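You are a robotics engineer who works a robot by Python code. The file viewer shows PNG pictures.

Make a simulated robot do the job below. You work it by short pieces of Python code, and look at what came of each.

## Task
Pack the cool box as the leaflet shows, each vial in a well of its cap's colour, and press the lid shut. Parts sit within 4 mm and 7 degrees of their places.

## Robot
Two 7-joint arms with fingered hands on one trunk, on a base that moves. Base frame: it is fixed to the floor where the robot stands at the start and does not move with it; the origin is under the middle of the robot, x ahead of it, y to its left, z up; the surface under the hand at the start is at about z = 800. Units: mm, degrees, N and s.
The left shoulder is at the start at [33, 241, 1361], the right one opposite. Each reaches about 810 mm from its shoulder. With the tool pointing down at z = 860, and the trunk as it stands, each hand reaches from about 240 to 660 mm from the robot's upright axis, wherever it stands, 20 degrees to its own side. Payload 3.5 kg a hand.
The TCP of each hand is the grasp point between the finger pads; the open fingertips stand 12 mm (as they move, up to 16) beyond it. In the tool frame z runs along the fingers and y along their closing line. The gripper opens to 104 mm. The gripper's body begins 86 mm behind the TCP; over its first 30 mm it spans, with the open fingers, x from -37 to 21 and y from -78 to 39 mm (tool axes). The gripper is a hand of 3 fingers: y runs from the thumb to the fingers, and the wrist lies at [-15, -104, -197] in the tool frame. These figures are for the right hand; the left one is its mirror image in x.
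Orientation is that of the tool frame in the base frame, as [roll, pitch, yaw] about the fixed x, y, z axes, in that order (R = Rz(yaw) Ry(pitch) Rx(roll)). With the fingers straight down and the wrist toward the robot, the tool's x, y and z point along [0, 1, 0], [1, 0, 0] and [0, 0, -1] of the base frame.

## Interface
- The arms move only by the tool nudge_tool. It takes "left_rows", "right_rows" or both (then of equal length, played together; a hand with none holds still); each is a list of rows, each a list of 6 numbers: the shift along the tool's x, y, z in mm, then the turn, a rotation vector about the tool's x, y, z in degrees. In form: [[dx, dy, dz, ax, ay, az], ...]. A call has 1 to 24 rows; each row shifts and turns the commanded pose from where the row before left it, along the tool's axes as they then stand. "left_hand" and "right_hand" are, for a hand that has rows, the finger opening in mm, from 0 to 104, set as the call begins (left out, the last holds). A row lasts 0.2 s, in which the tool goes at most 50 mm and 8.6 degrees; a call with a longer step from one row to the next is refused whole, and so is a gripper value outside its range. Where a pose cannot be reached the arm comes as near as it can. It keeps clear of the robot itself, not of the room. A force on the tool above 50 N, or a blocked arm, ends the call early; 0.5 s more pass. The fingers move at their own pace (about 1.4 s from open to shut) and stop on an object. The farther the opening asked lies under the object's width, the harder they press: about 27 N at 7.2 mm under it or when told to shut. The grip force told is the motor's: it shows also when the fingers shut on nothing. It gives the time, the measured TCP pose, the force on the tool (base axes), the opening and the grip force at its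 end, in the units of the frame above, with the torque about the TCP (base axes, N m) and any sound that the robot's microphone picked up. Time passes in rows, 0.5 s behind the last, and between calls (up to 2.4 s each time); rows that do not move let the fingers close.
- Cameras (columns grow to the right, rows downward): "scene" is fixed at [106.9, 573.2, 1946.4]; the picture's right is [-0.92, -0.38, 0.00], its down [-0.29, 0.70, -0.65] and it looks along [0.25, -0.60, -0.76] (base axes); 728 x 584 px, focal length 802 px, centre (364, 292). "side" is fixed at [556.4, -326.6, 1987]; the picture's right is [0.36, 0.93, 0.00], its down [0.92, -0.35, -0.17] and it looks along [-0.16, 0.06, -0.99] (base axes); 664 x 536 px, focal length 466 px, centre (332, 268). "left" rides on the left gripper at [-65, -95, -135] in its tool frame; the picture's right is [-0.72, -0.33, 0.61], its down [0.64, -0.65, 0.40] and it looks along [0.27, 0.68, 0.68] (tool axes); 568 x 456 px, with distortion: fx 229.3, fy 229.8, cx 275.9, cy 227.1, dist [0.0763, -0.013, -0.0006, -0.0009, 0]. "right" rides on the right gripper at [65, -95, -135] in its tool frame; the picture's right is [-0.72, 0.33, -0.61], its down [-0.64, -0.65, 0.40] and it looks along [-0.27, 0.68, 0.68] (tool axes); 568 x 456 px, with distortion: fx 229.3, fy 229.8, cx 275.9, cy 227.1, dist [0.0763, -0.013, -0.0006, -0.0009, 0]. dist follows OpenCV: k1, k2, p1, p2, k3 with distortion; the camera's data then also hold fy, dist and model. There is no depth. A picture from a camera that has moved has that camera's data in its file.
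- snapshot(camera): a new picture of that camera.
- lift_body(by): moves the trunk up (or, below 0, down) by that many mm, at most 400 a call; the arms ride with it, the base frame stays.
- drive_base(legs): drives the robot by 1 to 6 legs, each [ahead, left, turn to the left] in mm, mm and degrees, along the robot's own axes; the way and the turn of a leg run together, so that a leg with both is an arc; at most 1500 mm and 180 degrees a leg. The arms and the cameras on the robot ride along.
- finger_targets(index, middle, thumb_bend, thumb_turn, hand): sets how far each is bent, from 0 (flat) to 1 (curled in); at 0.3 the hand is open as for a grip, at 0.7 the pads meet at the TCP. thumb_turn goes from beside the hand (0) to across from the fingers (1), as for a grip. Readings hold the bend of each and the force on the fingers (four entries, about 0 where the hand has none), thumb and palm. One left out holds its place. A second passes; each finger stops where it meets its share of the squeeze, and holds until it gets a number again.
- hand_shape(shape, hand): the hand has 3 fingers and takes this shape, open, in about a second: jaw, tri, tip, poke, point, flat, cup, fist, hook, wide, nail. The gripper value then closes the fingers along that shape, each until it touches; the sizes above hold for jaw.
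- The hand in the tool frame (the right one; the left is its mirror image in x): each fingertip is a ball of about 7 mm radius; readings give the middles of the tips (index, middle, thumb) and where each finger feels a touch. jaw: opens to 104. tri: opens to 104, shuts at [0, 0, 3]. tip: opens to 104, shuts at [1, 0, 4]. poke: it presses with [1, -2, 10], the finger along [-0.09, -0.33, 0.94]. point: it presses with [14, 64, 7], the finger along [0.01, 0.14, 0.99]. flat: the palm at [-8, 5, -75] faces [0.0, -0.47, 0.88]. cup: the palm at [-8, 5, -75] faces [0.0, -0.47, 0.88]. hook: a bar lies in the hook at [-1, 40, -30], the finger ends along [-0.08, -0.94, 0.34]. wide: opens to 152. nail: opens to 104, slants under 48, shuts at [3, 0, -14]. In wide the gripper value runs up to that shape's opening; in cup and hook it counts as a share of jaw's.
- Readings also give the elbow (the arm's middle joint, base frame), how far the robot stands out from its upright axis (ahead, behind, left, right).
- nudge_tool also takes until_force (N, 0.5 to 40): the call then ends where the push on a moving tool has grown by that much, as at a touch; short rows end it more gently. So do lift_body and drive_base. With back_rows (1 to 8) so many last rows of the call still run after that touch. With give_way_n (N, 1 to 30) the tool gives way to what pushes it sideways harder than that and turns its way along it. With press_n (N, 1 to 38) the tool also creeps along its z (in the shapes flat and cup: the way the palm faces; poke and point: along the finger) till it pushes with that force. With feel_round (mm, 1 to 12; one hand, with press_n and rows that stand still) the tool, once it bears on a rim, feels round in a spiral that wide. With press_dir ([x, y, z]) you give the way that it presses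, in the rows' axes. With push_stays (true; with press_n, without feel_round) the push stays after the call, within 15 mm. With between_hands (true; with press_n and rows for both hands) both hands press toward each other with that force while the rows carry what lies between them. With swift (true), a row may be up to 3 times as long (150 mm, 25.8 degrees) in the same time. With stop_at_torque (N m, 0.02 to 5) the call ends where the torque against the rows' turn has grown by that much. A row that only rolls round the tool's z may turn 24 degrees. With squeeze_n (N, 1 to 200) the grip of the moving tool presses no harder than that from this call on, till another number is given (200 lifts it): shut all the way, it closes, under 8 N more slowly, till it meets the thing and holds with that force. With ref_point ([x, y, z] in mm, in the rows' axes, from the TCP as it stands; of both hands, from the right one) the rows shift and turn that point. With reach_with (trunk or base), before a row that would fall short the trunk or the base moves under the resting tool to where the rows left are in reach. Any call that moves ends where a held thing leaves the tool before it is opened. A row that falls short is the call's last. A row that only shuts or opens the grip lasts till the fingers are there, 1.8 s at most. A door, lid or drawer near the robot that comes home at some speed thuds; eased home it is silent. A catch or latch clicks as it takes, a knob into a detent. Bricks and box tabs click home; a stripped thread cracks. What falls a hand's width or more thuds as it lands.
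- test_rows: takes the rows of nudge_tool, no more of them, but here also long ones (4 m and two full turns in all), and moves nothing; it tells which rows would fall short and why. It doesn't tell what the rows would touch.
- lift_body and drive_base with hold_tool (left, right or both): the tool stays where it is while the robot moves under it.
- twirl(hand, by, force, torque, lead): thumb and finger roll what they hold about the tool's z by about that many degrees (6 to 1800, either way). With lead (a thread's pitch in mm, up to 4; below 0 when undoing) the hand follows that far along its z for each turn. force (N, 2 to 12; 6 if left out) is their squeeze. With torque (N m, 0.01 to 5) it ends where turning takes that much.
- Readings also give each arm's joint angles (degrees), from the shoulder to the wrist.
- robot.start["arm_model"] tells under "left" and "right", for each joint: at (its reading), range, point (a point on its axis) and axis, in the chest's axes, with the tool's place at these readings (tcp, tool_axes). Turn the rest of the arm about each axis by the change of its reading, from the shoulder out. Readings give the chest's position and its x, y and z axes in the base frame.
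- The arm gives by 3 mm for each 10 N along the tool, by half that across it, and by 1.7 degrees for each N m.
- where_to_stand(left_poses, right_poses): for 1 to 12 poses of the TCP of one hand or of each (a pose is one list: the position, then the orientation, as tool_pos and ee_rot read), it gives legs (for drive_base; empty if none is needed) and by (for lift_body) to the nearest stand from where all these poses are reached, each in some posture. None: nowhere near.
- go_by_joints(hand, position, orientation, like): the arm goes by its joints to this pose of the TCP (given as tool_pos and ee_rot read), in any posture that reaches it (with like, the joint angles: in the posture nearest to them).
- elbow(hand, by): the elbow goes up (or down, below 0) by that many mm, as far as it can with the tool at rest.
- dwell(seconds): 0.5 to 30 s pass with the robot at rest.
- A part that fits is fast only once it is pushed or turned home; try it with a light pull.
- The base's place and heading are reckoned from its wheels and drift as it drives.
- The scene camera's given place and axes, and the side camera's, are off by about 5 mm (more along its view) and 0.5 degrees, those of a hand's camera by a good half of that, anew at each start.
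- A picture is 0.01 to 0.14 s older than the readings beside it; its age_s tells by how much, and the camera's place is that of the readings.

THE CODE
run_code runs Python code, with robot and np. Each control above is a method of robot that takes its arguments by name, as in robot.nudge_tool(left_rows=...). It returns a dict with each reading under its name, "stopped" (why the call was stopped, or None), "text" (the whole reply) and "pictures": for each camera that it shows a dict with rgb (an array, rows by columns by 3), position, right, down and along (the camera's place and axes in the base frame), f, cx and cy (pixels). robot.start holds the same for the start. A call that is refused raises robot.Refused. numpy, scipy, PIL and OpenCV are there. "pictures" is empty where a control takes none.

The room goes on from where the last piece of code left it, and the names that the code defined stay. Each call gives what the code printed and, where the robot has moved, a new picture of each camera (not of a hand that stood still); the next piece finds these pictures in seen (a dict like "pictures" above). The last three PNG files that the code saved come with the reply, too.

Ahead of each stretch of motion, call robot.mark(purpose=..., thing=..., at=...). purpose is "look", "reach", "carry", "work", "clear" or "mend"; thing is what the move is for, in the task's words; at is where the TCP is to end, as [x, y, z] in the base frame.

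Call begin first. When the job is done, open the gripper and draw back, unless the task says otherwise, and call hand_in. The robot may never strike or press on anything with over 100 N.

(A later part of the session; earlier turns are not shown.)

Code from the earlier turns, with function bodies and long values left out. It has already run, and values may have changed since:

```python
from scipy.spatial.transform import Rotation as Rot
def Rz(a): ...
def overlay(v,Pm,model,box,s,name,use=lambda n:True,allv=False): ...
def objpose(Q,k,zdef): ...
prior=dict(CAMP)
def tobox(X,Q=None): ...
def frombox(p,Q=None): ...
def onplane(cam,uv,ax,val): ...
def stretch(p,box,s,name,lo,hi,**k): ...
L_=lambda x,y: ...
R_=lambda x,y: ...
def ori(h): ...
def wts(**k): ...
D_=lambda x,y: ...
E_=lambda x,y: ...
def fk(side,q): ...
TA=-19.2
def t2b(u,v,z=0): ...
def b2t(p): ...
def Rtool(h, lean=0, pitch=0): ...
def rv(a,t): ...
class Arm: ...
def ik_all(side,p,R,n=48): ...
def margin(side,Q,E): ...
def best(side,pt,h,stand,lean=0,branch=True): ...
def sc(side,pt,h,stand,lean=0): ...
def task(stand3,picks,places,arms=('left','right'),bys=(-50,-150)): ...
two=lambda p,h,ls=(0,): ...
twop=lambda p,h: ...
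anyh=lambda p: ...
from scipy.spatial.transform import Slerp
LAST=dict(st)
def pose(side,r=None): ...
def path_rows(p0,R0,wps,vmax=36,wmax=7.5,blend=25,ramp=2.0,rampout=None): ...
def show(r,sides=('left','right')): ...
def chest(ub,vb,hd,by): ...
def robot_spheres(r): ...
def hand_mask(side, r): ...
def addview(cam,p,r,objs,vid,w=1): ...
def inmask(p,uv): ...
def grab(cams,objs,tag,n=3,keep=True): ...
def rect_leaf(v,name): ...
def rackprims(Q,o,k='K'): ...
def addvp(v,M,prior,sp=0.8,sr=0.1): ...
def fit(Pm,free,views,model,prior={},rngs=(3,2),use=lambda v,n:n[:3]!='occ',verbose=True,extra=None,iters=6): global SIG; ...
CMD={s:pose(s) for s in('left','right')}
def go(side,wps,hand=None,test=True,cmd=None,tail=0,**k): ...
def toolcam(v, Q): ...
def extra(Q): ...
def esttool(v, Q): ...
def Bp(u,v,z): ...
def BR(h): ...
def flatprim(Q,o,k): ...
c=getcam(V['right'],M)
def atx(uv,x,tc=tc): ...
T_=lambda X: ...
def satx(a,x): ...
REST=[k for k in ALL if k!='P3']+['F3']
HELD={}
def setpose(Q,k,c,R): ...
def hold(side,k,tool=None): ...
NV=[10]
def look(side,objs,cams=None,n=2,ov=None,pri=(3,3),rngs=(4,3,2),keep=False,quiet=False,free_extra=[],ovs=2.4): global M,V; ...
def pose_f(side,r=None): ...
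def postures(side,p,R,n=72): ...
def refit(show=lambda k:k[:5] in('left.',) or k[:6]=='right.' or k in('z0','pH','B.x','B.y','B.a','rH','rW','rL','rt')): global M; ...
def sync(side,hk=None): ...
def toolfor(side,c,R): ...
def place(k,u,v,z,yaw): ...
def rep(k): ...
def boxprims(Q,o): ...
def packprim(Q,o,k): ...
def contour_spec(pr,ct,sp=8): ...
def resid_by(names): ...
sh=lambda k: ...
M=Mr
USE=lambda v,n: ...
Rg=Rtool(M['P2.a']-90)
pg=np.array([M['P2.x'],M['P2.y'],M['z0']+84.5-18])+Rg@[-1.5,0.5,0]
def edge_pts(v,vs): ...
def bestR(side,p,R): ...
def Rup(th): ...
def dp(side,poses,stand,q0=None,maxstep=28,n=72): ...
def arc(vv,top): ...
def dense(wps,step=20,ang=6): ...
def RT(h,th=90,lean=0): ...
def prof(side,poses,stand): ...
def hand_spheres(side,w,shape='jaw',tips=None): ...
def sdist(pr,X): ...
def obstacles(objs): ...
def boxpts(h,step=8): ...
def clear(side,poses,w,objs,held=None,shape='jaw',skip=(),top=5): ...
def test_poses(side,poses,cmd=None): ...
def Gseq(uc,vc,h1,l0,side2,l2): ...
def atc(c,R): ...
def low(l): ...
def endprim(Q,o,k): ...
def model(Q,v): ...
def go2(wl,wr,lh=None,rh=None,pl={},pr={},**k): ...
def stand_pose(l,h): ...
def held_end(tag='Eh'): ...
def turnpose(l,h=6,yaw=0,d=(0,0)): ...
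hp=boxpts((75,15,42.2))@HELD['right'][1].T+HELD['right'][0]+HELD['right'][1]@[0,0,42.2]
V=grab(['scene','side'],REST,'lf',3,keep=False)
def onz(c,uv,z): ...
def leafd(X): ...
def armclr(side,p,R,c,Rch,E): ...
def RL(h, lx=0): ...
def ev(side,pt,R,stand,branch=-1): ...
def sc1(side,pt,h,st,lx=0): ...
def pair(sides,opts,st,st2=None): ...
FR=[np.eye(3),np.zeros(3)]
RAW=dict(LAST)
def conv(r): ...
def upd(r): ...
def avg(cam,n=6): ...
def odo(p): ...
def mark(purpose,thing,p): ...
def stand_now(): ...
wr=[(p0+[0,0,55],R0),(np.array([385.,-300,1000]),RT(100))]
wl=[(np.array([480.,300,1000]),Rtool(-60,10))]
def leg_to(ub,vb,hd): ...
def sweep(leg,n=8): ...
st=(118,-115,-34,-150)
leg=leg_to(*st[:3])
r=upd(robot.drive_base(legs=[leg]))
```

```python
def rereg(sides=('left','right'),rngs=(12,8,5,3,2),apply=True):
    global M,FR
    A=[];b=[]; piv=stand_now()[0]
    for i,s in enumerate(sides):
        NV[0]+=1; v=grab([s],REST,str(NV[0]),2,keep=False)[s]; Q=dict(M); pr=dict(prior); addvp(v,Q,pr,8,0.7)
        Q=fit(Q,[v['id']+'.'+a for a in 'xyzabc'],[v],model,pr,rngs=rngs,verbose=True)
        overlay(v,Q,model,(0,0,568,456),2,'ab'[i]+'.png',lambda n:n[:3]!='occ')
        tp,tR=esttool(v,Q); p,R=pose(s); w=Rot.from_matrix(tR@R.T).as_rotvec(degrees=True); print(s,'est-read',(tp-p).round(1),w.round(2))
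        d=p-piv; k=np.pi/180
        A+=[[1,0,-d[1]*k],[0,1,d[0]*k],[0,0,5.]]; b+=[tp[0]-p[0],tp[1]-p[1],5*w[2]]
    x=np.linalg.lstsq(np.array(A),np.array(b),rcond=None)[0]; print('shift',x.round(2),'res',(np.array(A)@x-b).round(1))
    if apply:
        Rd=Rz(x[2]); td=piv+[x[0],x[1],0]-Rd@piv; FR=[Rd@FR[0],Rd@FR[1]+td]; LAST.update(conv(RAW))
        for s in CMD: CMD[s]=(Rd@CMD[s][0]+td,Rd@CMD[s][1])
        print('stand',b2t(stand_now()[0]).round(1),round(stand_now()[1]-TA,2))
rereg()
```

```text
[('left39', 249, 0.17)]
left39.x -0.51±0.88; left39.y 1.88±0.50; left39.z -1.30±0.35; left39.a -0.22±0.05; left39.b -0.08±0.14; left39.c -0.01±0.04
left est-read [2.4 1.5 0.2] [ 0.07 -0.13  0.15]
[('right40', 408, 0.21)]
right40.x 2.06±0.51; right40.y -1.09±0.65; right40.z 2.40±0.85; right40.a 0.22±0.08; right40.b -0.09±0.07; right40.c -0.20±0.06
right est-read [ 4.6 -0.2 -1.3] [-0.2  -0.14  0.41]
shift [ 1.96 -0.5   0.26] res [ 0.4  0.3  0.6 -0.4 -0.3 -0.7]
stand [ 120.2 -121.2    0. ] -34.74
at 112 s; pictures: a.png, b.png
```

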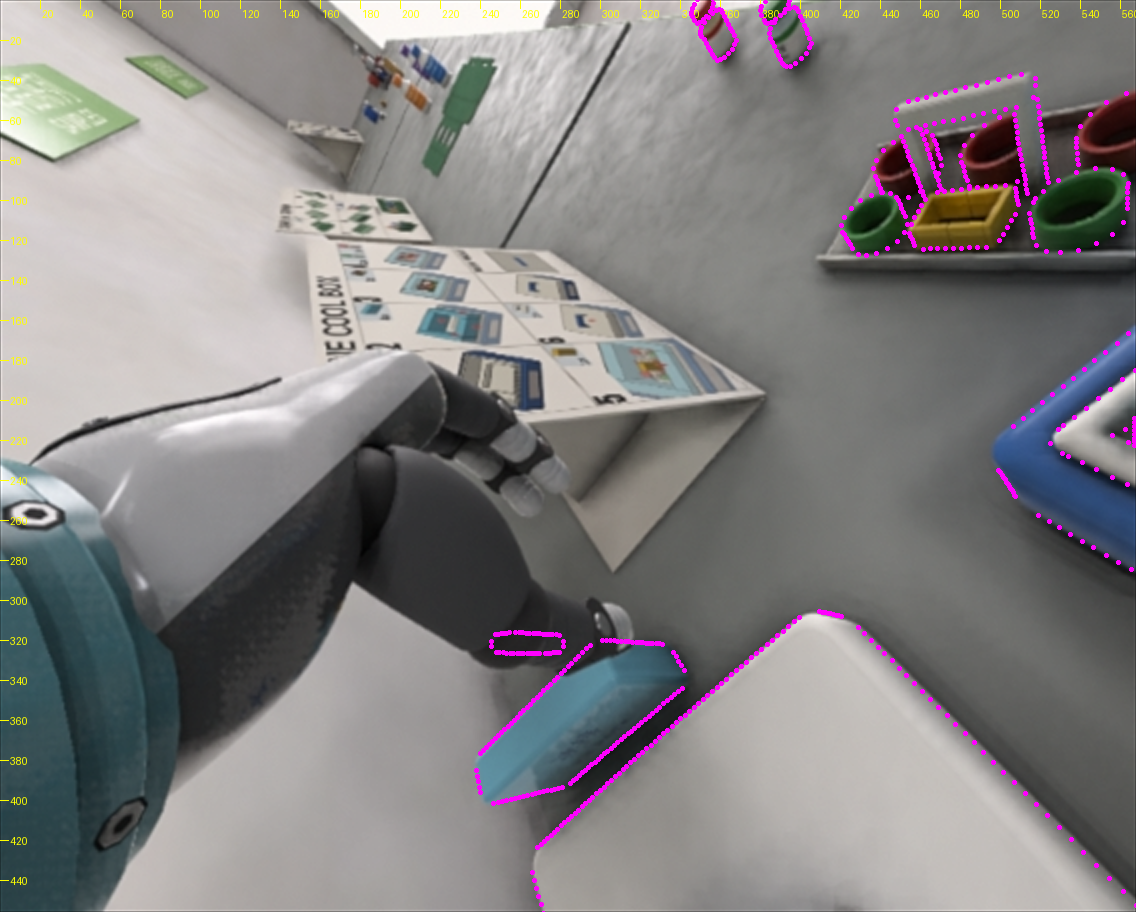

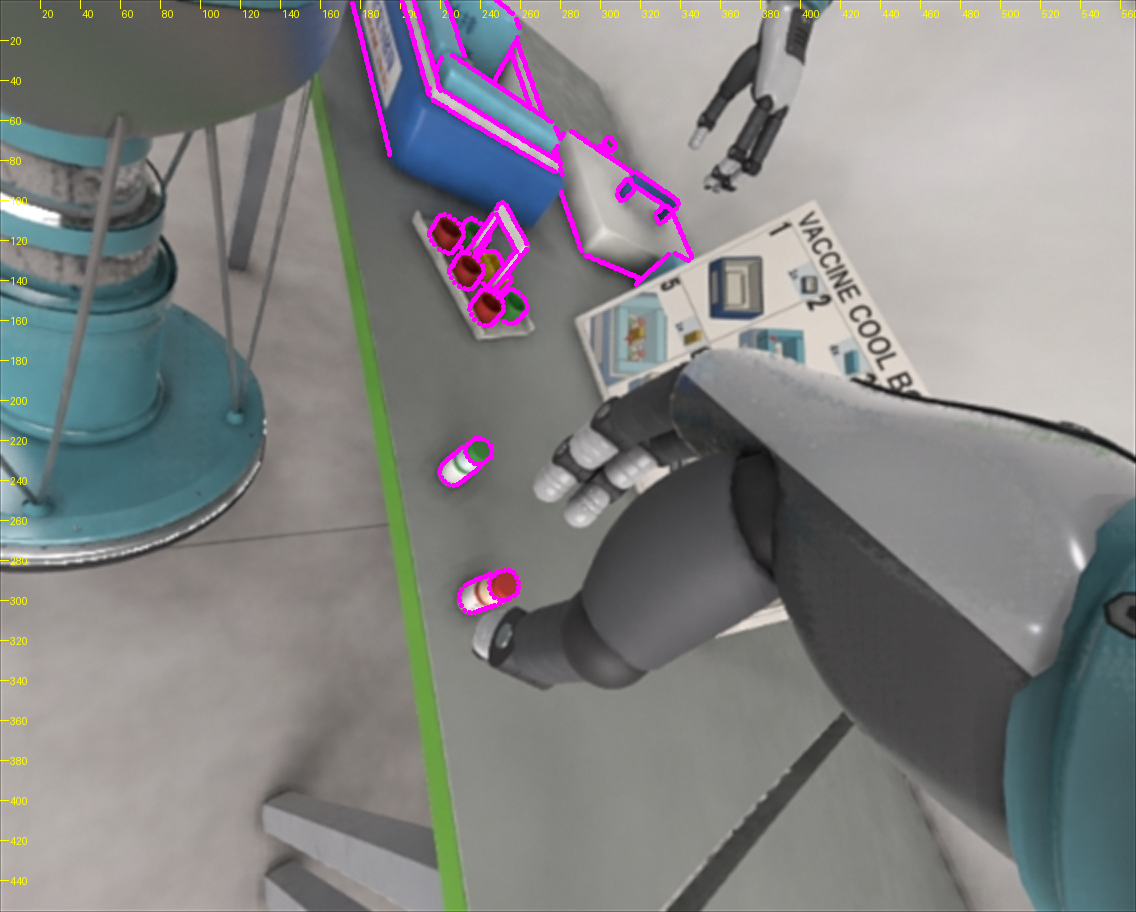

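```python
look('left',REST,keep=True,quiet=True); look('right',REST,keep=True,quiet=True); refit(show=lambda k:k.split('.')[0] in('P4','L','T','B','K','g2','r3'))
sync('left')
c,Rp=objpose(M,'P4',M['z0']); hp=M['P4.a']-TA; print(b2t(c),hp)
Rg=RL(hp-90,-10); pg=c+[0,0,M['pH']-19]
wl=[(pg+[0,0,75]-t2b(25,0,0),Rg),(pg+[0,0,45],Rg)]
clear('left',dense([CMD['left']]+wl+[(pg,Rg)],8),50,REST)
mark('reach','fourth ice pack',pg)
r=go('left',wl,hand=50)
```

```text
[('scene0', 666, 0.12), ('side0', 766, 0.15), ('left0', 378, 0.1), ('right0', 436, 0.14), ('left1', 287, 0.12), ('right1', 285, 0.14), ('scene1', 574, 0.11), ('right2', 185, 0.12), ('right3', 379, 0.15), ('side3', 717, 0.16), ('left4', 106, 0.13), ('left15', 403, 0.12), ('side15', 686, 0.16), ('left19', 138, 0.21), ('scene19', 500, 0.12), ('side19', 650, 0.16), ('left20', 468, 0.15), ('side20', 605, 0.16), ('scene20', 413, 0.13), ('right23', 157, 0.25), ('left24', 399, 0.18), ('right27', 282, 0.12), ('right29', 282, 0.18), ('right30', 59, 0.24), ('right31', 68, 0.29), ('right35', 266, 0.13), ('side35', 558, 0.17), ('scene35', 561, 0.13), ('right38', 363, 0.17), ('left41', 249, 0.17), ('right42', 406, 0.21)]
P4.x 747.40±0.47; P4.y -430.60±0.40; P4.a -20.94±0.09; B.x 445.49±0.29; B.y -136.89±0.27; B.a -19.06±0.05; L.x 746.82±0.43; L.y -278.62±0.37; L.a 70.77±0.05; T.x 749.90±0.59; T.y -520.76±0.59; T.a -50.33±0.64; K.x 334.89±0.30; K.y -369.71±0.26; K.a -1.73±0.06; g2.x 179.55±0.38; g2.y -562.81±0.36; r3.x 139.88±0.47; r3.y -659.93±0.48
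Traceback (most recent call last):
  File "code84", line 2, in <module>
    sync('left')
    ~~~~^^^^^^^^
  File "code36", line 10, in sync
    v=V[side]; tp,tR=esttool(v,M); CMD[side]=(tp,tR)
      ~^^^^^^
KeyError: 'left'
at 112 s; pictures: none, as the robot has not moved
```

```python
look('left',REST,cams=['side','scene'],keep=True,ov=True,free_extra=['P4.x','P4.y','P4.a','T.x','T.y','T.a'])
refit(show=lambda k:k.split('.')[0] in('P4','L','T','B','g1')); sync('left')
c,Rp=objpose(M,'P4',M['z0']); print(b2t(c),M['P4.a']-TA, CMD['left'][1].T@(c+[0,0,M['pH']]-CMD['left'][0]))
```

```text
[('left43', 244, 0.17), ('side43', 579, 0.21), ('scene43', 188, 0.14)]
P4.x 747.21±0.47; P4.y -430.42±0.32; P4.a -20.91±0.18; T.x 750.23±0.96; T.y -520.90±0.97; T.a -51.56±1.95
tool [ 598.  -360.6 1000.4] box [ 217.2 -161.6 1000.4] vs cmd [-0.3 -0.2 -0.1] [ 0.04 -0.08 -0.1 ] vs reading [-0.3 -0.2 -0.1]
[('scene0', 666, 0.12), ('side0', 766, 0.15), ('left0', 378, 0.1), ('right0', 436, 0.14), ('left1', 287, 0.12), ('right1', 285, 0.14), ('scene1', 574, 0.11), ('right2', 185, 0.12), ('right3', 379, 0.15), ('side3', 717, 0.16), ('left4', 106, 0.14), ('left15', 403, 0.11), ('side15', 686, 0.16), ('left19', 139, 0.22), ('scene19', 500, 0.12), ('side19', 650, 0.16), ('left20', 468, 0.15), ('side20', 604, 0.16), ('scene20', 413, 0.13), ('right23', 157, 0.25), ('left24', 399, 0.19), ('right27', 282, 0.12), ('right29', 282, 0.17), ('right30', 58, 0.25), ('right31', 69, 0.3), ('right35', 266, 0.13), ('side35', 557, 0.17), ('scene35', 561, 0.14), ('right38', 363, 0.17), ('left41', 252, 0.17), ('right42', 407, 0.21), ('left43', 245, 0.16)]
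P4.x 747.39±0.45; P4.y -430.56±0.39; P4.a -20.94±0.08; B.x 445.52±0.28; B.y -136.88±0.27; B.a -19.05±0.05; L.x 746.81±0.41; L.y -278.60±0.36; L.a 70.77±0.05; T.x 749.92±0.58; T.y -520.71±0.58; T.a -50.32±0.64; g1.x 785.23±0.45; g1.y -139.73±0.40
[ 847.41113226 -160.81775922  800.15804273] -1.7445504367304423 [142.66954419   3.04705595 142.12858797]
at 112 s; pictures: a.png
```

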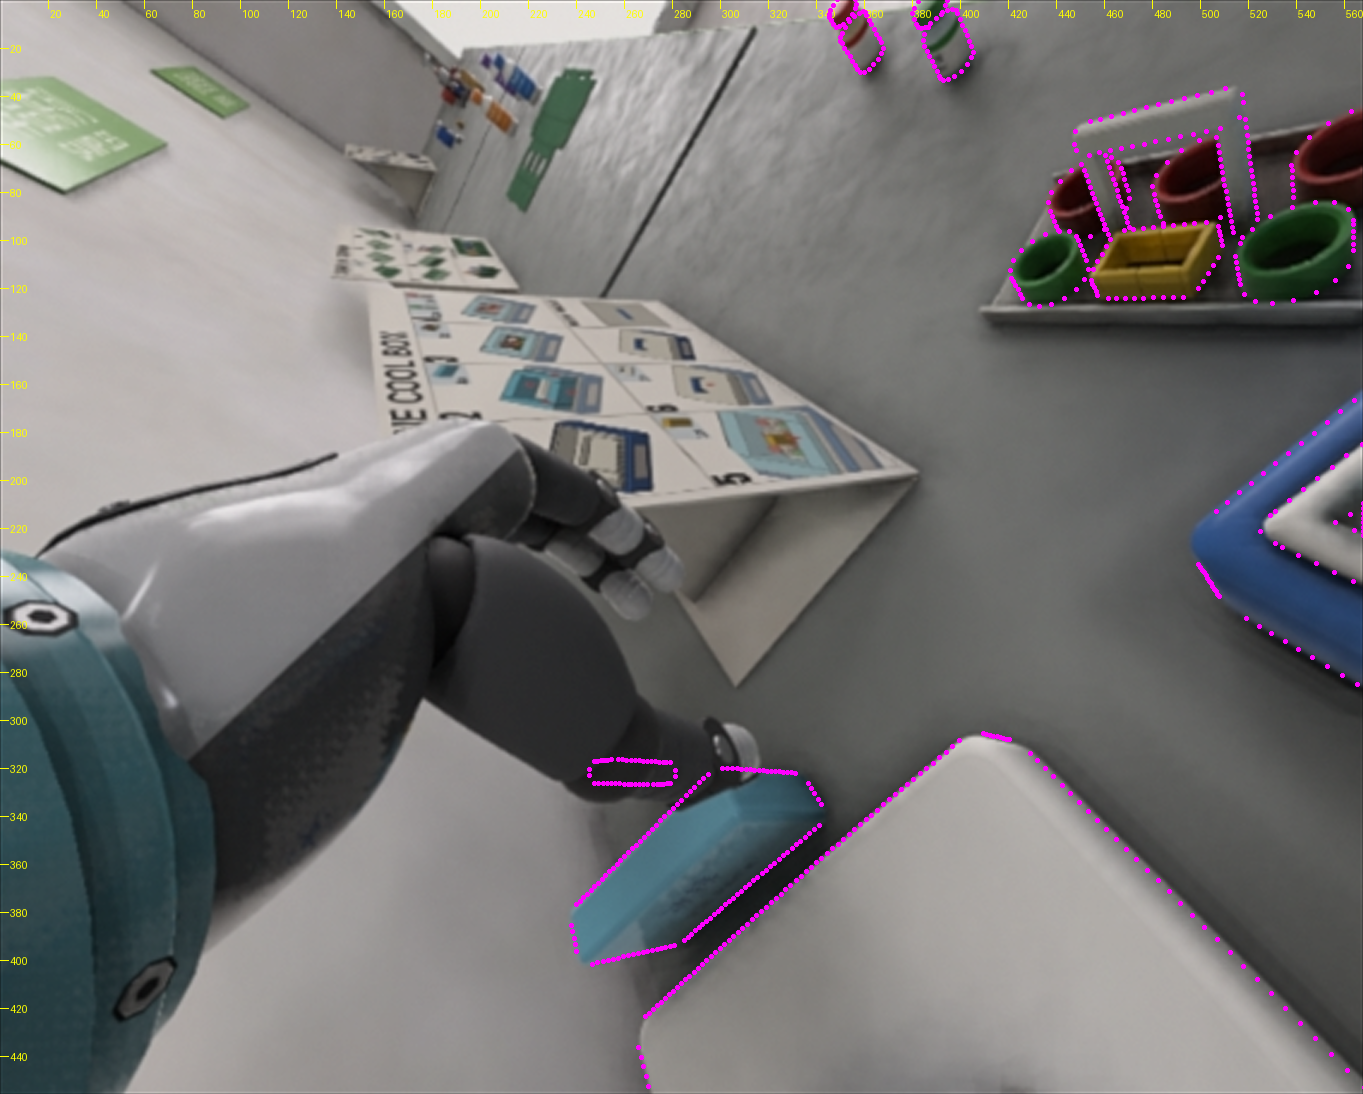

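```python
c,Rp=objpose(M,'P4',M['z0']); hp=M['P4.a']-TA
Rg=RL(hp-90,-10); pg=c+[0,0,M['pH']-19]
wl=[(pg+[0,0,80]-t2b(25,0,0),Rg),(pg+[0,0,45],Rg),(pg,Rg)]
clear('left',dense([CMD['left']]+wl,8),50,REST)
mark('reach','fourth ice pack',pg)
r=go('left',wl,hand=50,vmax=28,rampout=4)
look('left',REST,cams=['side','scene'],keep=True,ov=True,free_extra=['P4.x','P4.y','P4.a','T.x','T.y','T.a']); sync('left')
c,Rp=objpose(M,'P4',M['z0']); print(b2t(c),M['P4.a']-TA, CMD['left'][1].T@(c+[0,0,M['pH']-19]-CMD['left'][0]))
```

```text
clear: Lbody/thumb 7.9@31, P4/thumb 9.4@29, P4/index 9.9@29, P4/middle 9.9@29, T/middle 28.7@31 of 32
left pos [747.3, -430.59, 865.8] rot [179.9, -9.8, -21.14] F [0.1, -0.2, -0.4] T [0.03, -0.01, -0.01] w 49.4 gf 0.0
   tips [[-6.3, 32.6, 4.3], [10.2, 32.1, 4.3], [0.3, -32.9, 2.7]] ff [0.0, 0.0, 0.0, 0.0, 0.0, 0.0] q [66.3, 42.7, -55.7, 47.9, 96.2, -58.8, -71.1]
  | left joints allow a turn about the tool's z of: [10.0, -170.0]
   err [-0.1 -0.  -0. ] [-0.02  0.22 -0.21] rows 12 t 115.2
[('left44', 63, 0.06), ('side44', 457, 0.21), ('scene44', 288, 0.13)]
P4.x 747.45±0.42; P4.y -430.53±0.26; P4.a -21.01±0.25; T.x 750.19±0.85; T.y -520.84±0.95; T.a -50.86±1.97
tool [ 746.5 -431.3  865. ] box [ 380.6 -180.1  865. ] vs cmd [-0.9 -0.7 -0.8] [-0.06 -0.01 -0.24] vs reading [-0.8 -0.7 -0.8]
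[ 847.46344707 -160.77411919  800.15804273] -1.811773608020772 [ 0.77993535 -1.07688085 -0.70016296]
at 115 s; pictures: scene, left, side, a.png
```

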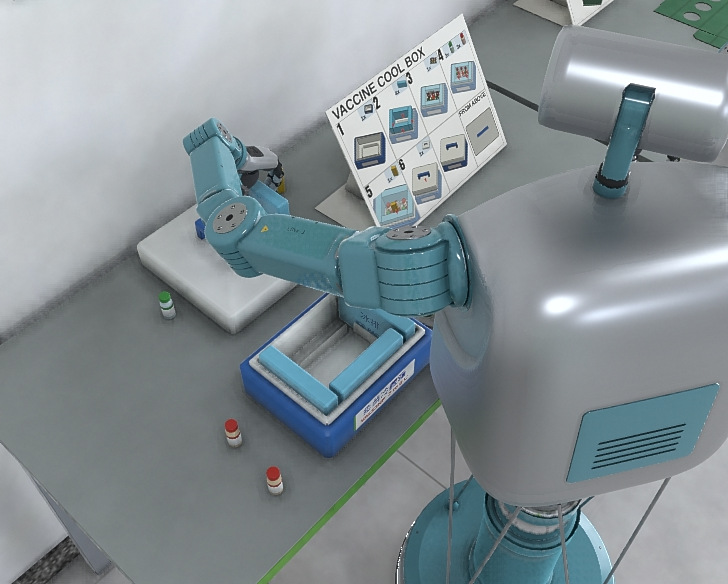

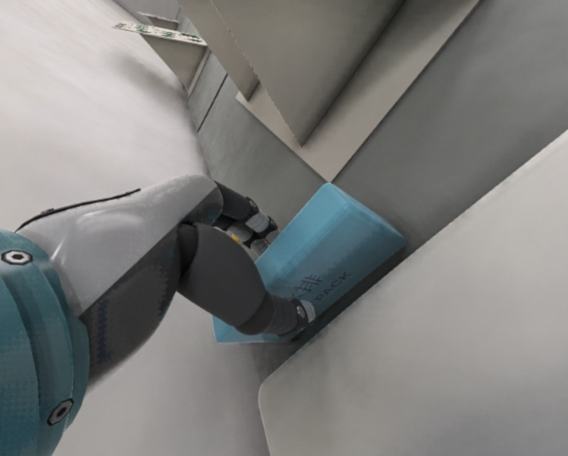

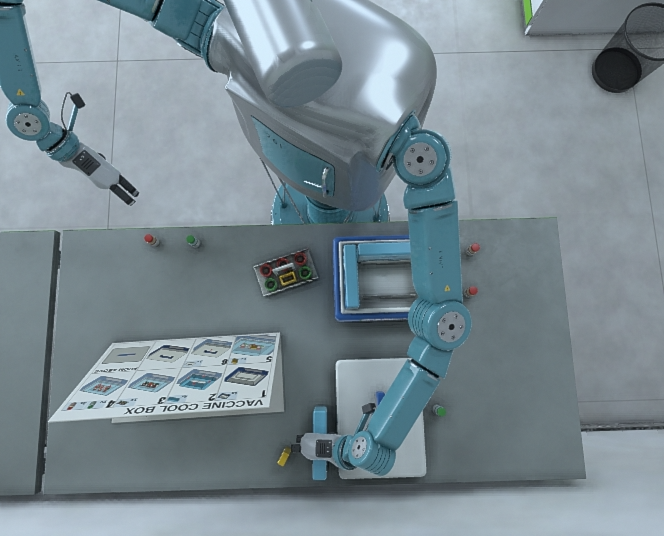

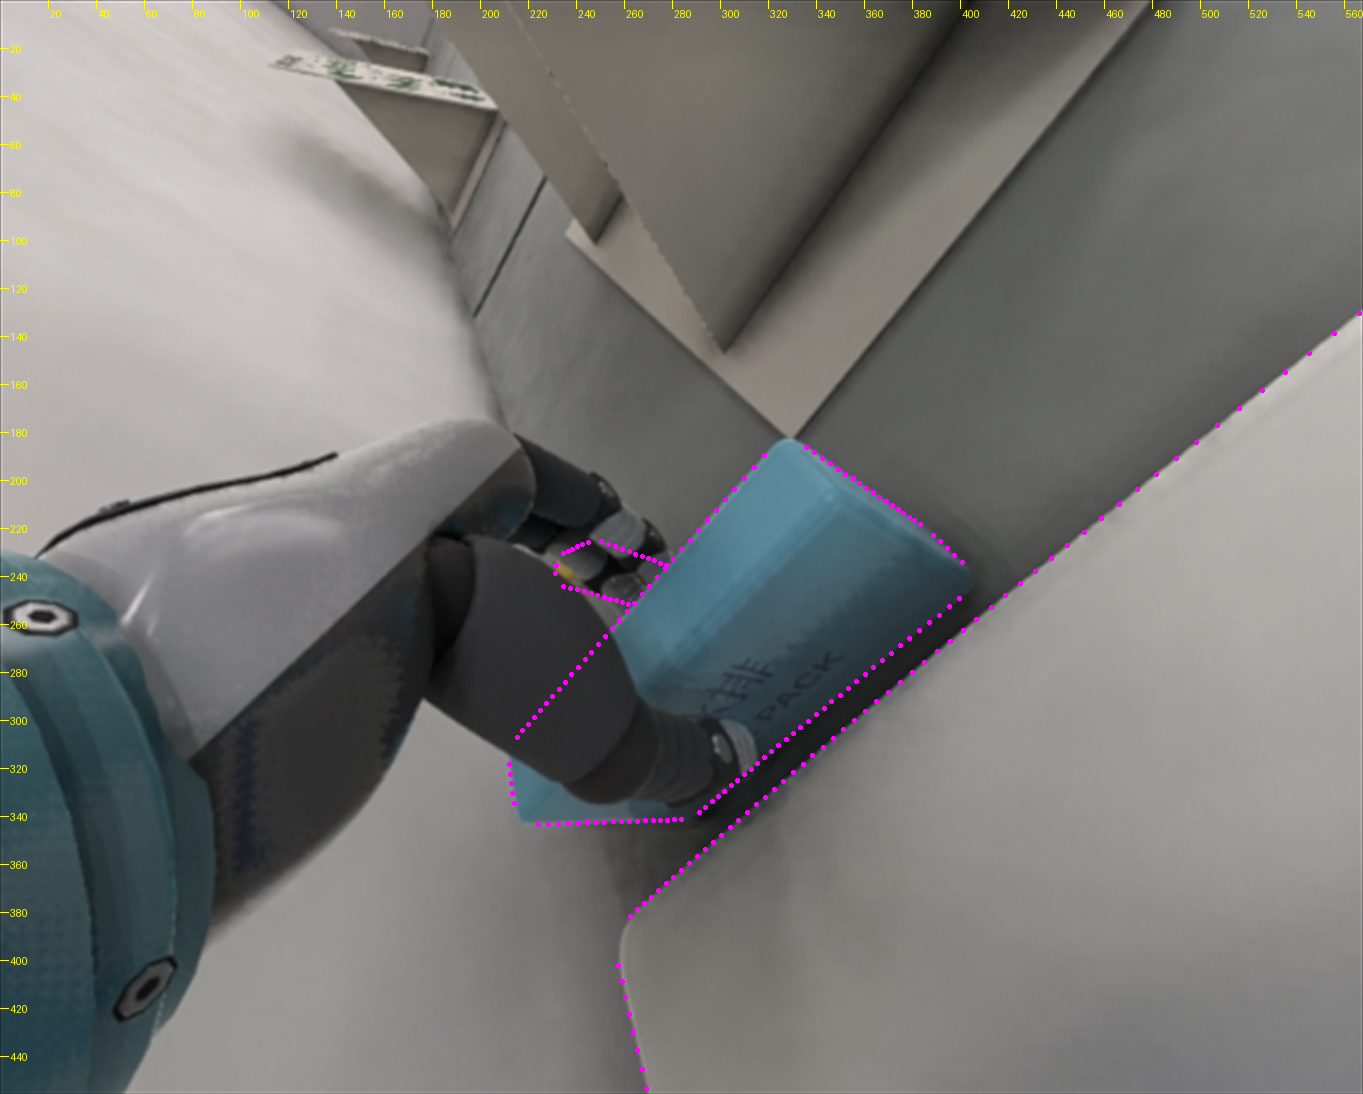

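```python
hold('left','P4'); p0,R0=CMD['left']
Rf_=Rz(M['B.a']-90); pf,Rf=toolfor('left',Bp(61.2,0,916),Rf_); print(tobox(pf),(Rf[:,1]@Rz(M['B.a'])).round(2))
sl=Slerp([0,1],Rot.from_matrix([R0,Rf]))
wl=[(p0+[0,0,40],R0),(p0+[0,0,110]+t2b(-25,0,0),R0),(pf+(p0-pf)*[.35,.35,0]+[0,0,20],sl(0.7).as_matrix()),(pf+[0,0,12],Rf),(pf,Rf)]
hc,hR,_=HELD['left']; hpts=hc+(boxpts((75,15,42.3))+[0,0,42.3])@hR.T
R2=[k for k in REST if k!='P4']
clear('left',dense([CMD['left']]+wl,8)[6:],30,R2,hpts)
go('left',wl,vmax=24,wmax=6,ramp=3,test='only')
print(prof('left',dense([CMD['left']]+wl,15),None))
go('left',wl+[(pf-[0,0,80],Rf)],vmax=24,wmax=6,ramp=3,test='only')
```

```text
[6.01242744e+01 6.49153821e-01 9.80837415e+02] [-1.  0.  0.]
clear: PR/held 11.0@56, PL/held 11.8@56, Lbody/held 24.7@0, Bx1/held 28.0@56, wallx1/held 34.9@56 of 57
24 every row is in reach
left fingertips at the last pose, as now bent (base frame): [[472.0, -142.0, 977.0], [466.0, -158.0, 980.0], [531.0, -169.0, 979.0]]
(18, [44.0, 46.0, 51.0, 51.0, 45.0, 41.0, 39.0, 34.0, 28.0, 24.0, 21.0, 19.0])
27 every row is in reach
left fingertips at the last pose, as now bent (base frame): [[471.0, -142.0, 897.0], [466.0, -158.0, 900.0], [531.0, -169.0, 899.0]]
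at 115 s; pictures: scene, side
```

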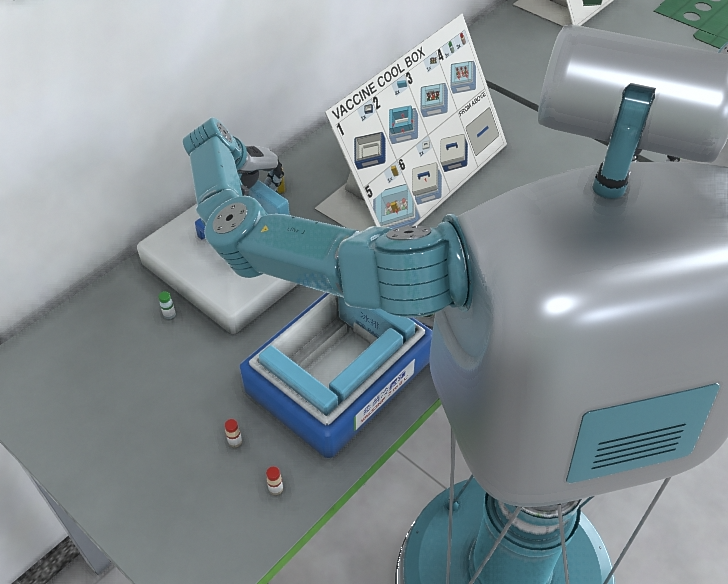

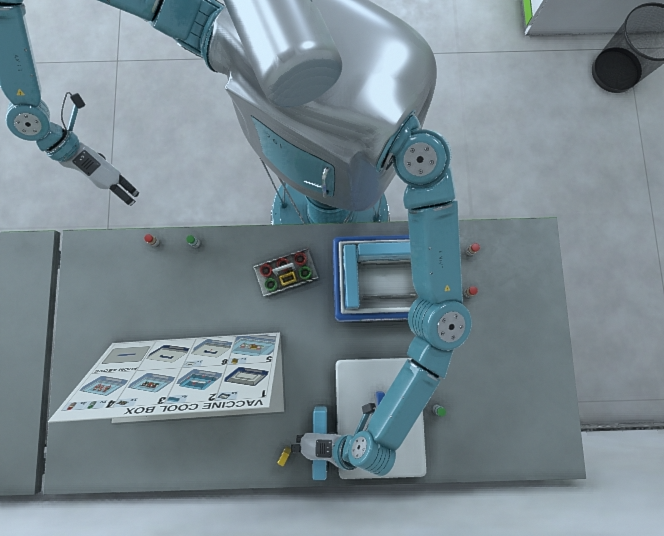

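```python
p0,R0=CMD['left']
r=go('left',[(p0+R0@[0,-0.8,0],R0)],hand=0,tail=7,squeeze_n=200,test=False)
hold('left','P4'); REST.remove('P4')
look('left',REST,cams=['side'],ov=True)
```

```text
left pos [747.5, -429.49, 865.3] rot [-179.9, -9.8, -21.14] F [0.1, 0.3, -0.3] T [0.03, 0.01, -0.01] w 20.1 gf 26.9
   tips [[-3.4, 18.0, 4.0], [12.0, 17.2, 4.7], [0.7, -20.6, 3.6]] ff [17.0, 9.6, 0.0, 0.2, 26.7, 0.1] q [66.4, 42.7, -55.7, 47.6, 96.2, -58.9, -71.5]
  | left joints allow a turn about the tool's z of: [10.0, -170.0]
   err [0.8 1.1 0.3] [0.23 0.17 0.06] rows 8 t 118.0
[('left45', 72, 0.06), ('side45', 454, 0.21)]

held in tool [-10.3  -0.8  63.3] box frame [ 381.7 -177.8  800.7] yaw 0.44 tilt -0.13 -0.01 sig [np.float64(0.54), np.float64(0.47), np.float64(0.65), np.float64(0.22), np.float64(0.37), np.float64(0.35)]
tool [ 747.3 -430.   864.9] box [ 380.9 -178.6  864.9] vs cmd [ 0.5  0.5 -0.1] [ 0.11  0.11 -0.08] vs reading [-0.2 -0.6 -0.4]
at 118 s; pictures: scene, left, side, a.png
```

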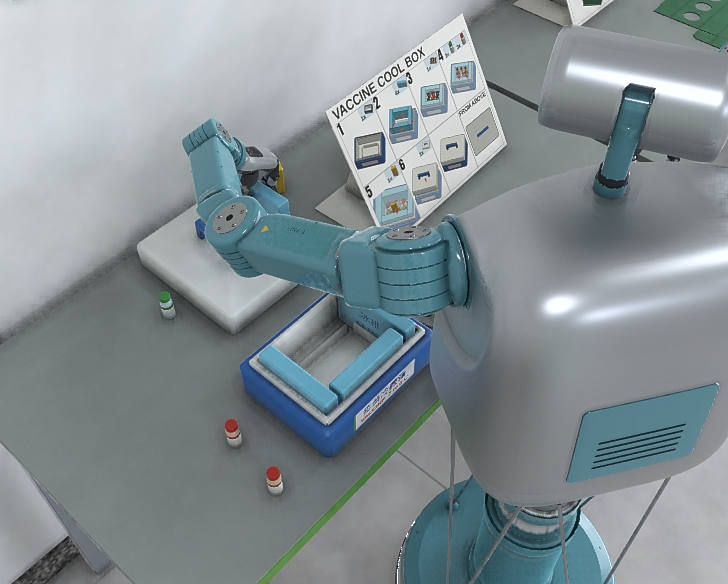

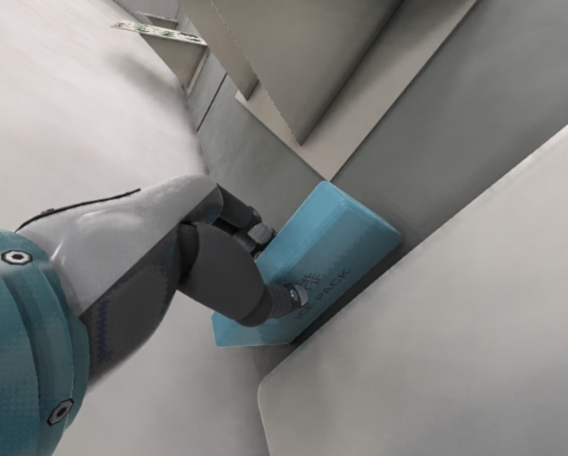

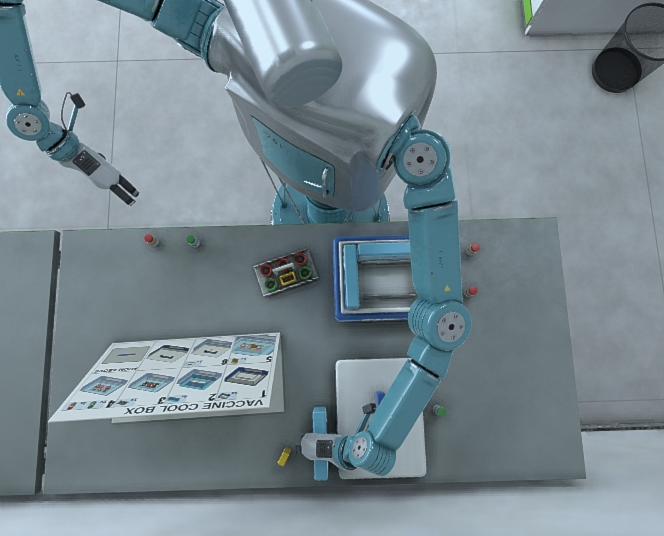

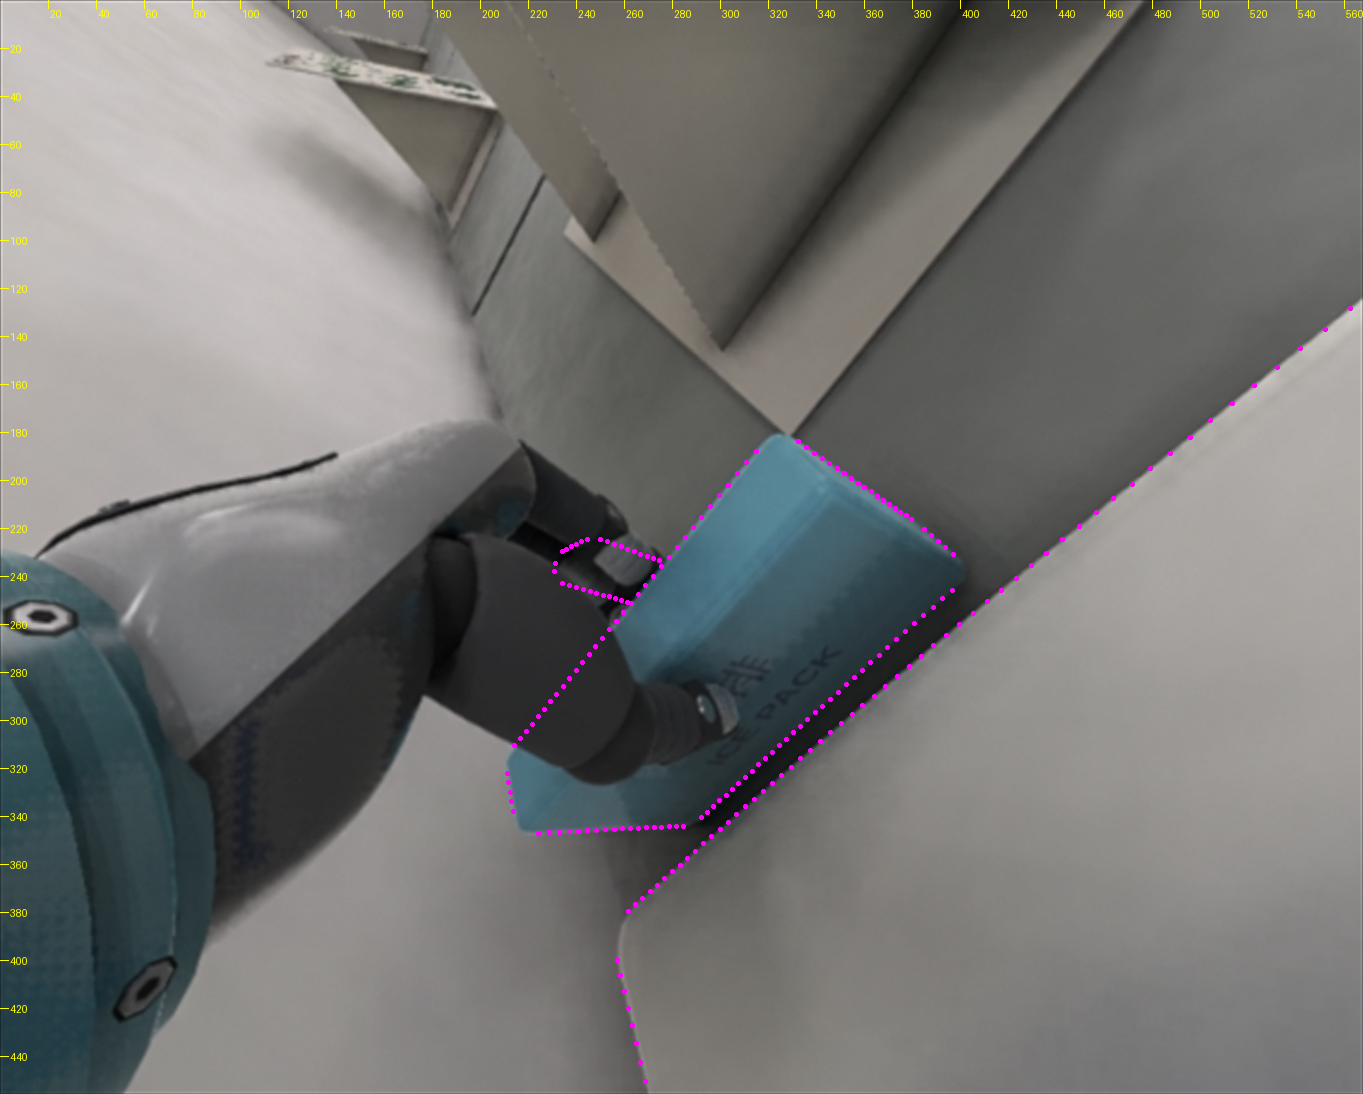

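```python
p0,R0=CMD['left']
pf,Rf=toolfor('left',Bp(61.2,0,917),Rz(M['B.a']-90)); sl=Slerp([0,1],Rot.from_matrix([R0,Rf]))
wl=[(p0+[0,0,40],R0),(p0+[0,0,110]+t2b(-25,0,0),R0),(pf+(p0-pf)*[.35,.35,0]+[0,0,20],sl(0.7).as_matrix()),(pf+[0,0,12],Rf),(pf,Rf)]
mark('carry','fourth ice pack',pf-[0,0,78])
r=go('left',wl,vmax=25,wmax=6,ramp=3)
look('left',REST,cams=['side','scene'],keep=True,ov=True); refit(); sync('left')
```

```text
left pos [502.97, -156.98, 982.0] rot [-179.7, -10.0, -111.64] F [0.6, 0.9, -3.1] T [0.02, 0.02, 0.0] w 19.8 gf 26.5
   tips [[-4.1, 17.2, 4.2], [12.0, 17.2, 4.7], [1.6, -20.8, 2.9]] ff [16.4, 10.0, 0.0, 0.1, 26.3, 0.0] q [54.7, 90.7, -54.7, 123.8, 123.7, -92.2, -119.1]
  | left joints allow a turn about the tool's z of: [80.0, -110.0]
   err [ 0.2 -1.1  0.9] [-0.17 -0.11  0.11] rows 24 t 123.2
[('left46', 322, 0.24), ('side46', 590, 0.2), ('scene46', 163, 0.12)]

held in tool [-9.2 -1.6 62.9] box frame [ 61.5  -3.3 918.6] yaw -92.75 tilt 0.80 -0.06 sig [np.float64(0.46), np.float64(0.33), np.float64(0.97), np.float64(0.39), np.float64(0.43), np.float64(0.35)]
tool [ 501.6 -157.6  982.2] box [ 59.8  -1.3 982.2] vs cmd [-1.1 -1.7  1.1] [-0.25  0.02 -0.1 ] vs reading [-1.3 -0.6  0.2]
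[('scene0', 668, 0.12), ('side0', 770, 0.15), ('left0', 380, 0.11), ('right0', 437, 0.14), ('left1', 286, 0.13), ('right1', 288, 0.15), ('scene1', 574, 0.11), ('right2', 185, 0.12), ('right3', 383, 0.15), ('side3', 720, 0.16), ('left4', 106, 0.13), ('left15', 406, 0.11), ('side15', 689, 0.16), ('left19', 139, 0.23), ('scene19', 501, 0.13), ('side19', 655, 0.16), ('left20', 468, 0.14), ('side20', 607, 0.17), ('scene20', 412, 0.13), ('right23', 159, 0.25), ('left24', 401, 0.18), ('right27', 286, 0.12), ('right29', 286, 0.17), ('right30', 59, 0.25), ('right31', 70, 0.3), ('right35', 271, 0.13), ('side35', 564, 0.17), ('scene35', 563, 0.14), ('right38', 365, 0.17), ('left41', 254, 0.17), ('right42', 412, 0.21), ('left43', 249, 0.16), ('left44', 63, 0.05), ('left46', 322, 0.18)]
left.x -0.34±0.36; left.y -1.80±0.30; left.z -3.54±0.36; left.a -0.27±0.05; left.b -0.11±0.05; left.c 0.06±0.04; right.x -1.81±0.29; right.y -1.87±0.29; right.z 2.38±0.43; right.a -0.09±0.04; right.b 0.12±0.04; right.c -0.16±0.04; z0 800.14±0.33; pH 84.61±0.20; B.x 445.48±0.24; B.y -136.62±0.24; B.a -19.05±0.05; rW 174.59±0.25; rL 240.86±0.28; rH 88.01±0.34; rt 10.49±0.18
held [-8.8 -1.9 62.6] box [ 61.7  -3.2 918.8] yaw -92.82 tilt 0.82 -0.12
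at 123 s; pictures: scene, left, side, a.png
```

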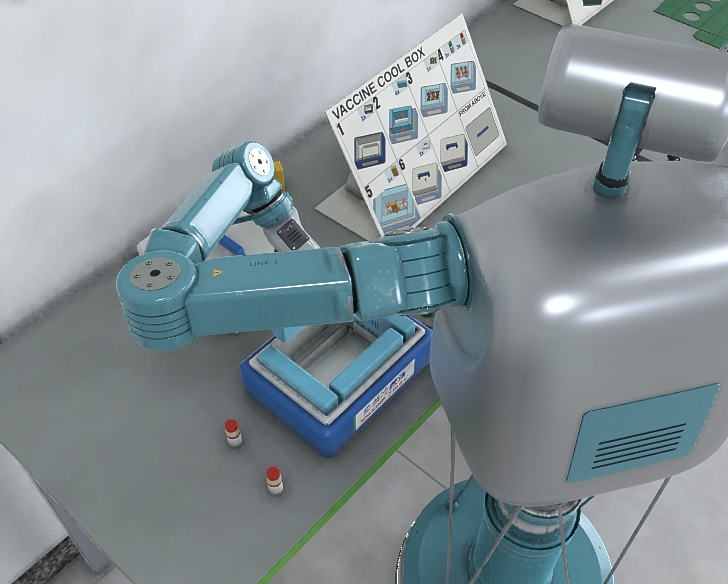

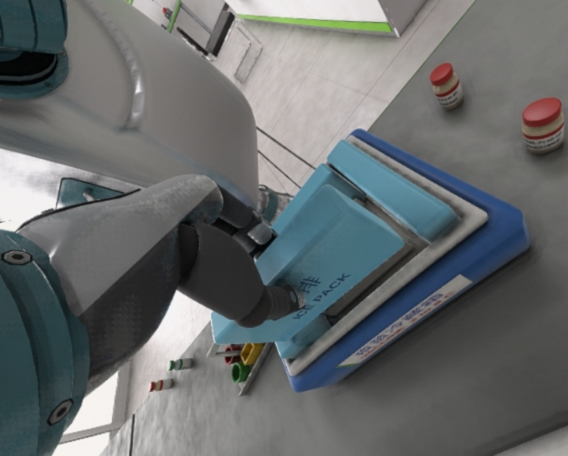

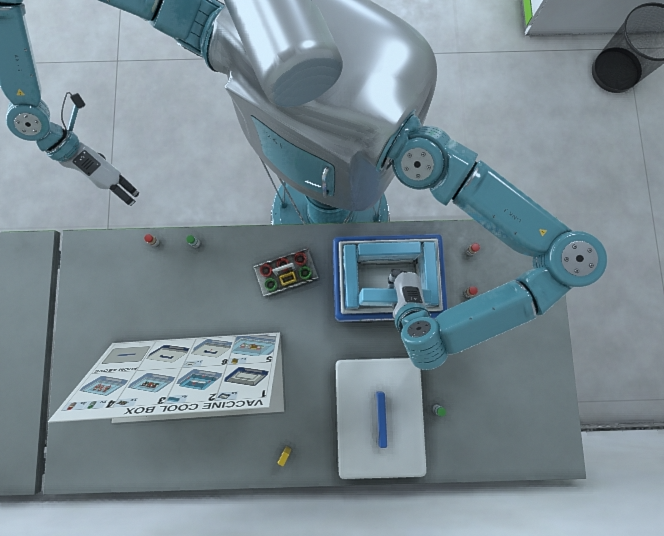

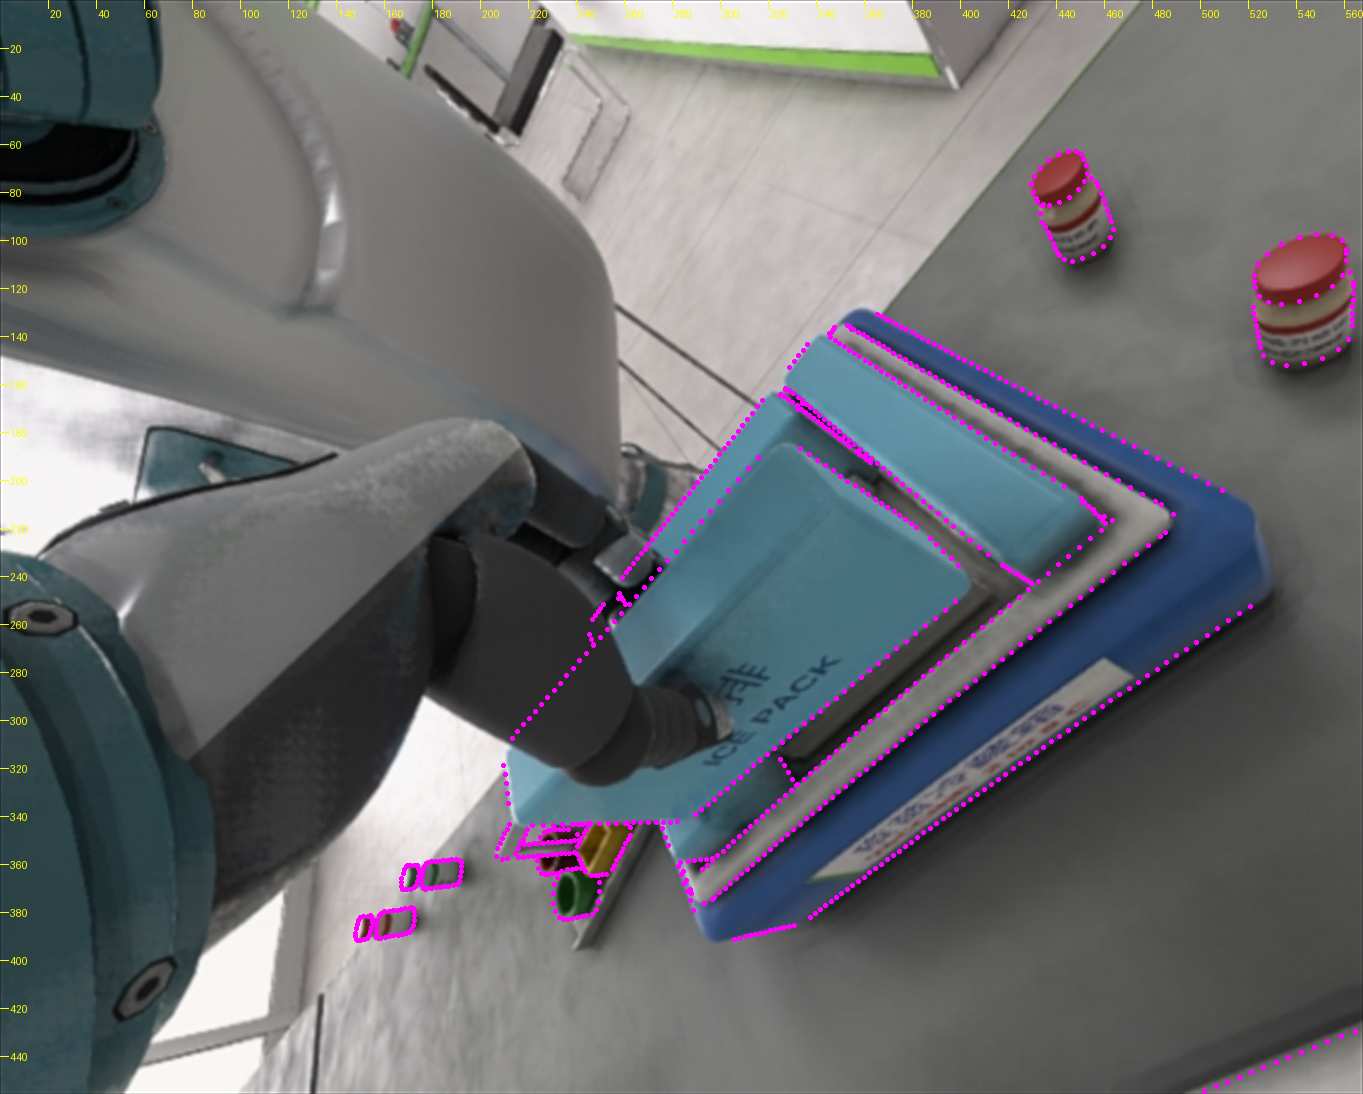

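```python
Ro=Rz(M['B.a']-90)
wl=[toolfor('left',Bp(59.6,0,912),Ro),toolfor('left',Bp(59.6,0,885),Ro),toolfor('left',Bp(60.6,0,862),Ro)]
print([tobox(w[0]).round(1) for w in wl])
r=go('left',wl,vmax=7,wmax=1.5,blend=4,ramp=1,until_force=5)
look('left',REST,cams=['side'],keep=True,ov=(180,100,540,420),ovs=3.6); sync('left')
```

```text
[array([ 58.4,   2.2, 975.2]), array([ 58.4,   2.2, 948.2]), array([ 59.4,   2.2, 925.2])]
left pos [502.36, -154.58, 923.8] rot [179.2, -9.9, -108.34] F [-0.2, -0.6, -2.9] T [0.01, 0.0, -0.01] w 19.7 gf 26.6
   tips [[-4.1, 17.2, 4.2], [11.8, 18.0, 3.4], [1.6, -20.8, 2.9]] ff [16.9, 9.6, 0.0, 0.1, 26.6, 0.0] q [48.5, 89.3, -60.0, 120.6, 118.4, -83.8, -122.9]
  | left joints allow a turn about the tool's z of: [90.0, -120.0]
   err [ 0.  -0.7 -1.4] [0.17 0.14 0.47] rows 10 t 126.1
[('left47', 278, 0.27), ('side47', 580, 0.21)]

held in tool [-9.4 -2.3 64.5] box frame [ 61.1  -0.  860. ] yaw -89.71 tilt 0.11 0.02 sig [np.float64(1.24), np.float64(0.37), np.float64(1.58), np.float64(0.82), np.float64(0.81), np.float64(0.41)]
tool [ 502.8 -154.2  925.2] box [ 59.9   2.1 925.2] vs cmd [ 0.4 -0.3 -0.1] [-0.09  0.35  0.38] vs reading [0.4 0.4 1.4]
held [-9.4 -2.3 64.5] box [ 61.1  -0.  860. ] yaw -89.71 tilt 0.11 0.02
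at 126 s; pictures: scene, left, side, a.png
```

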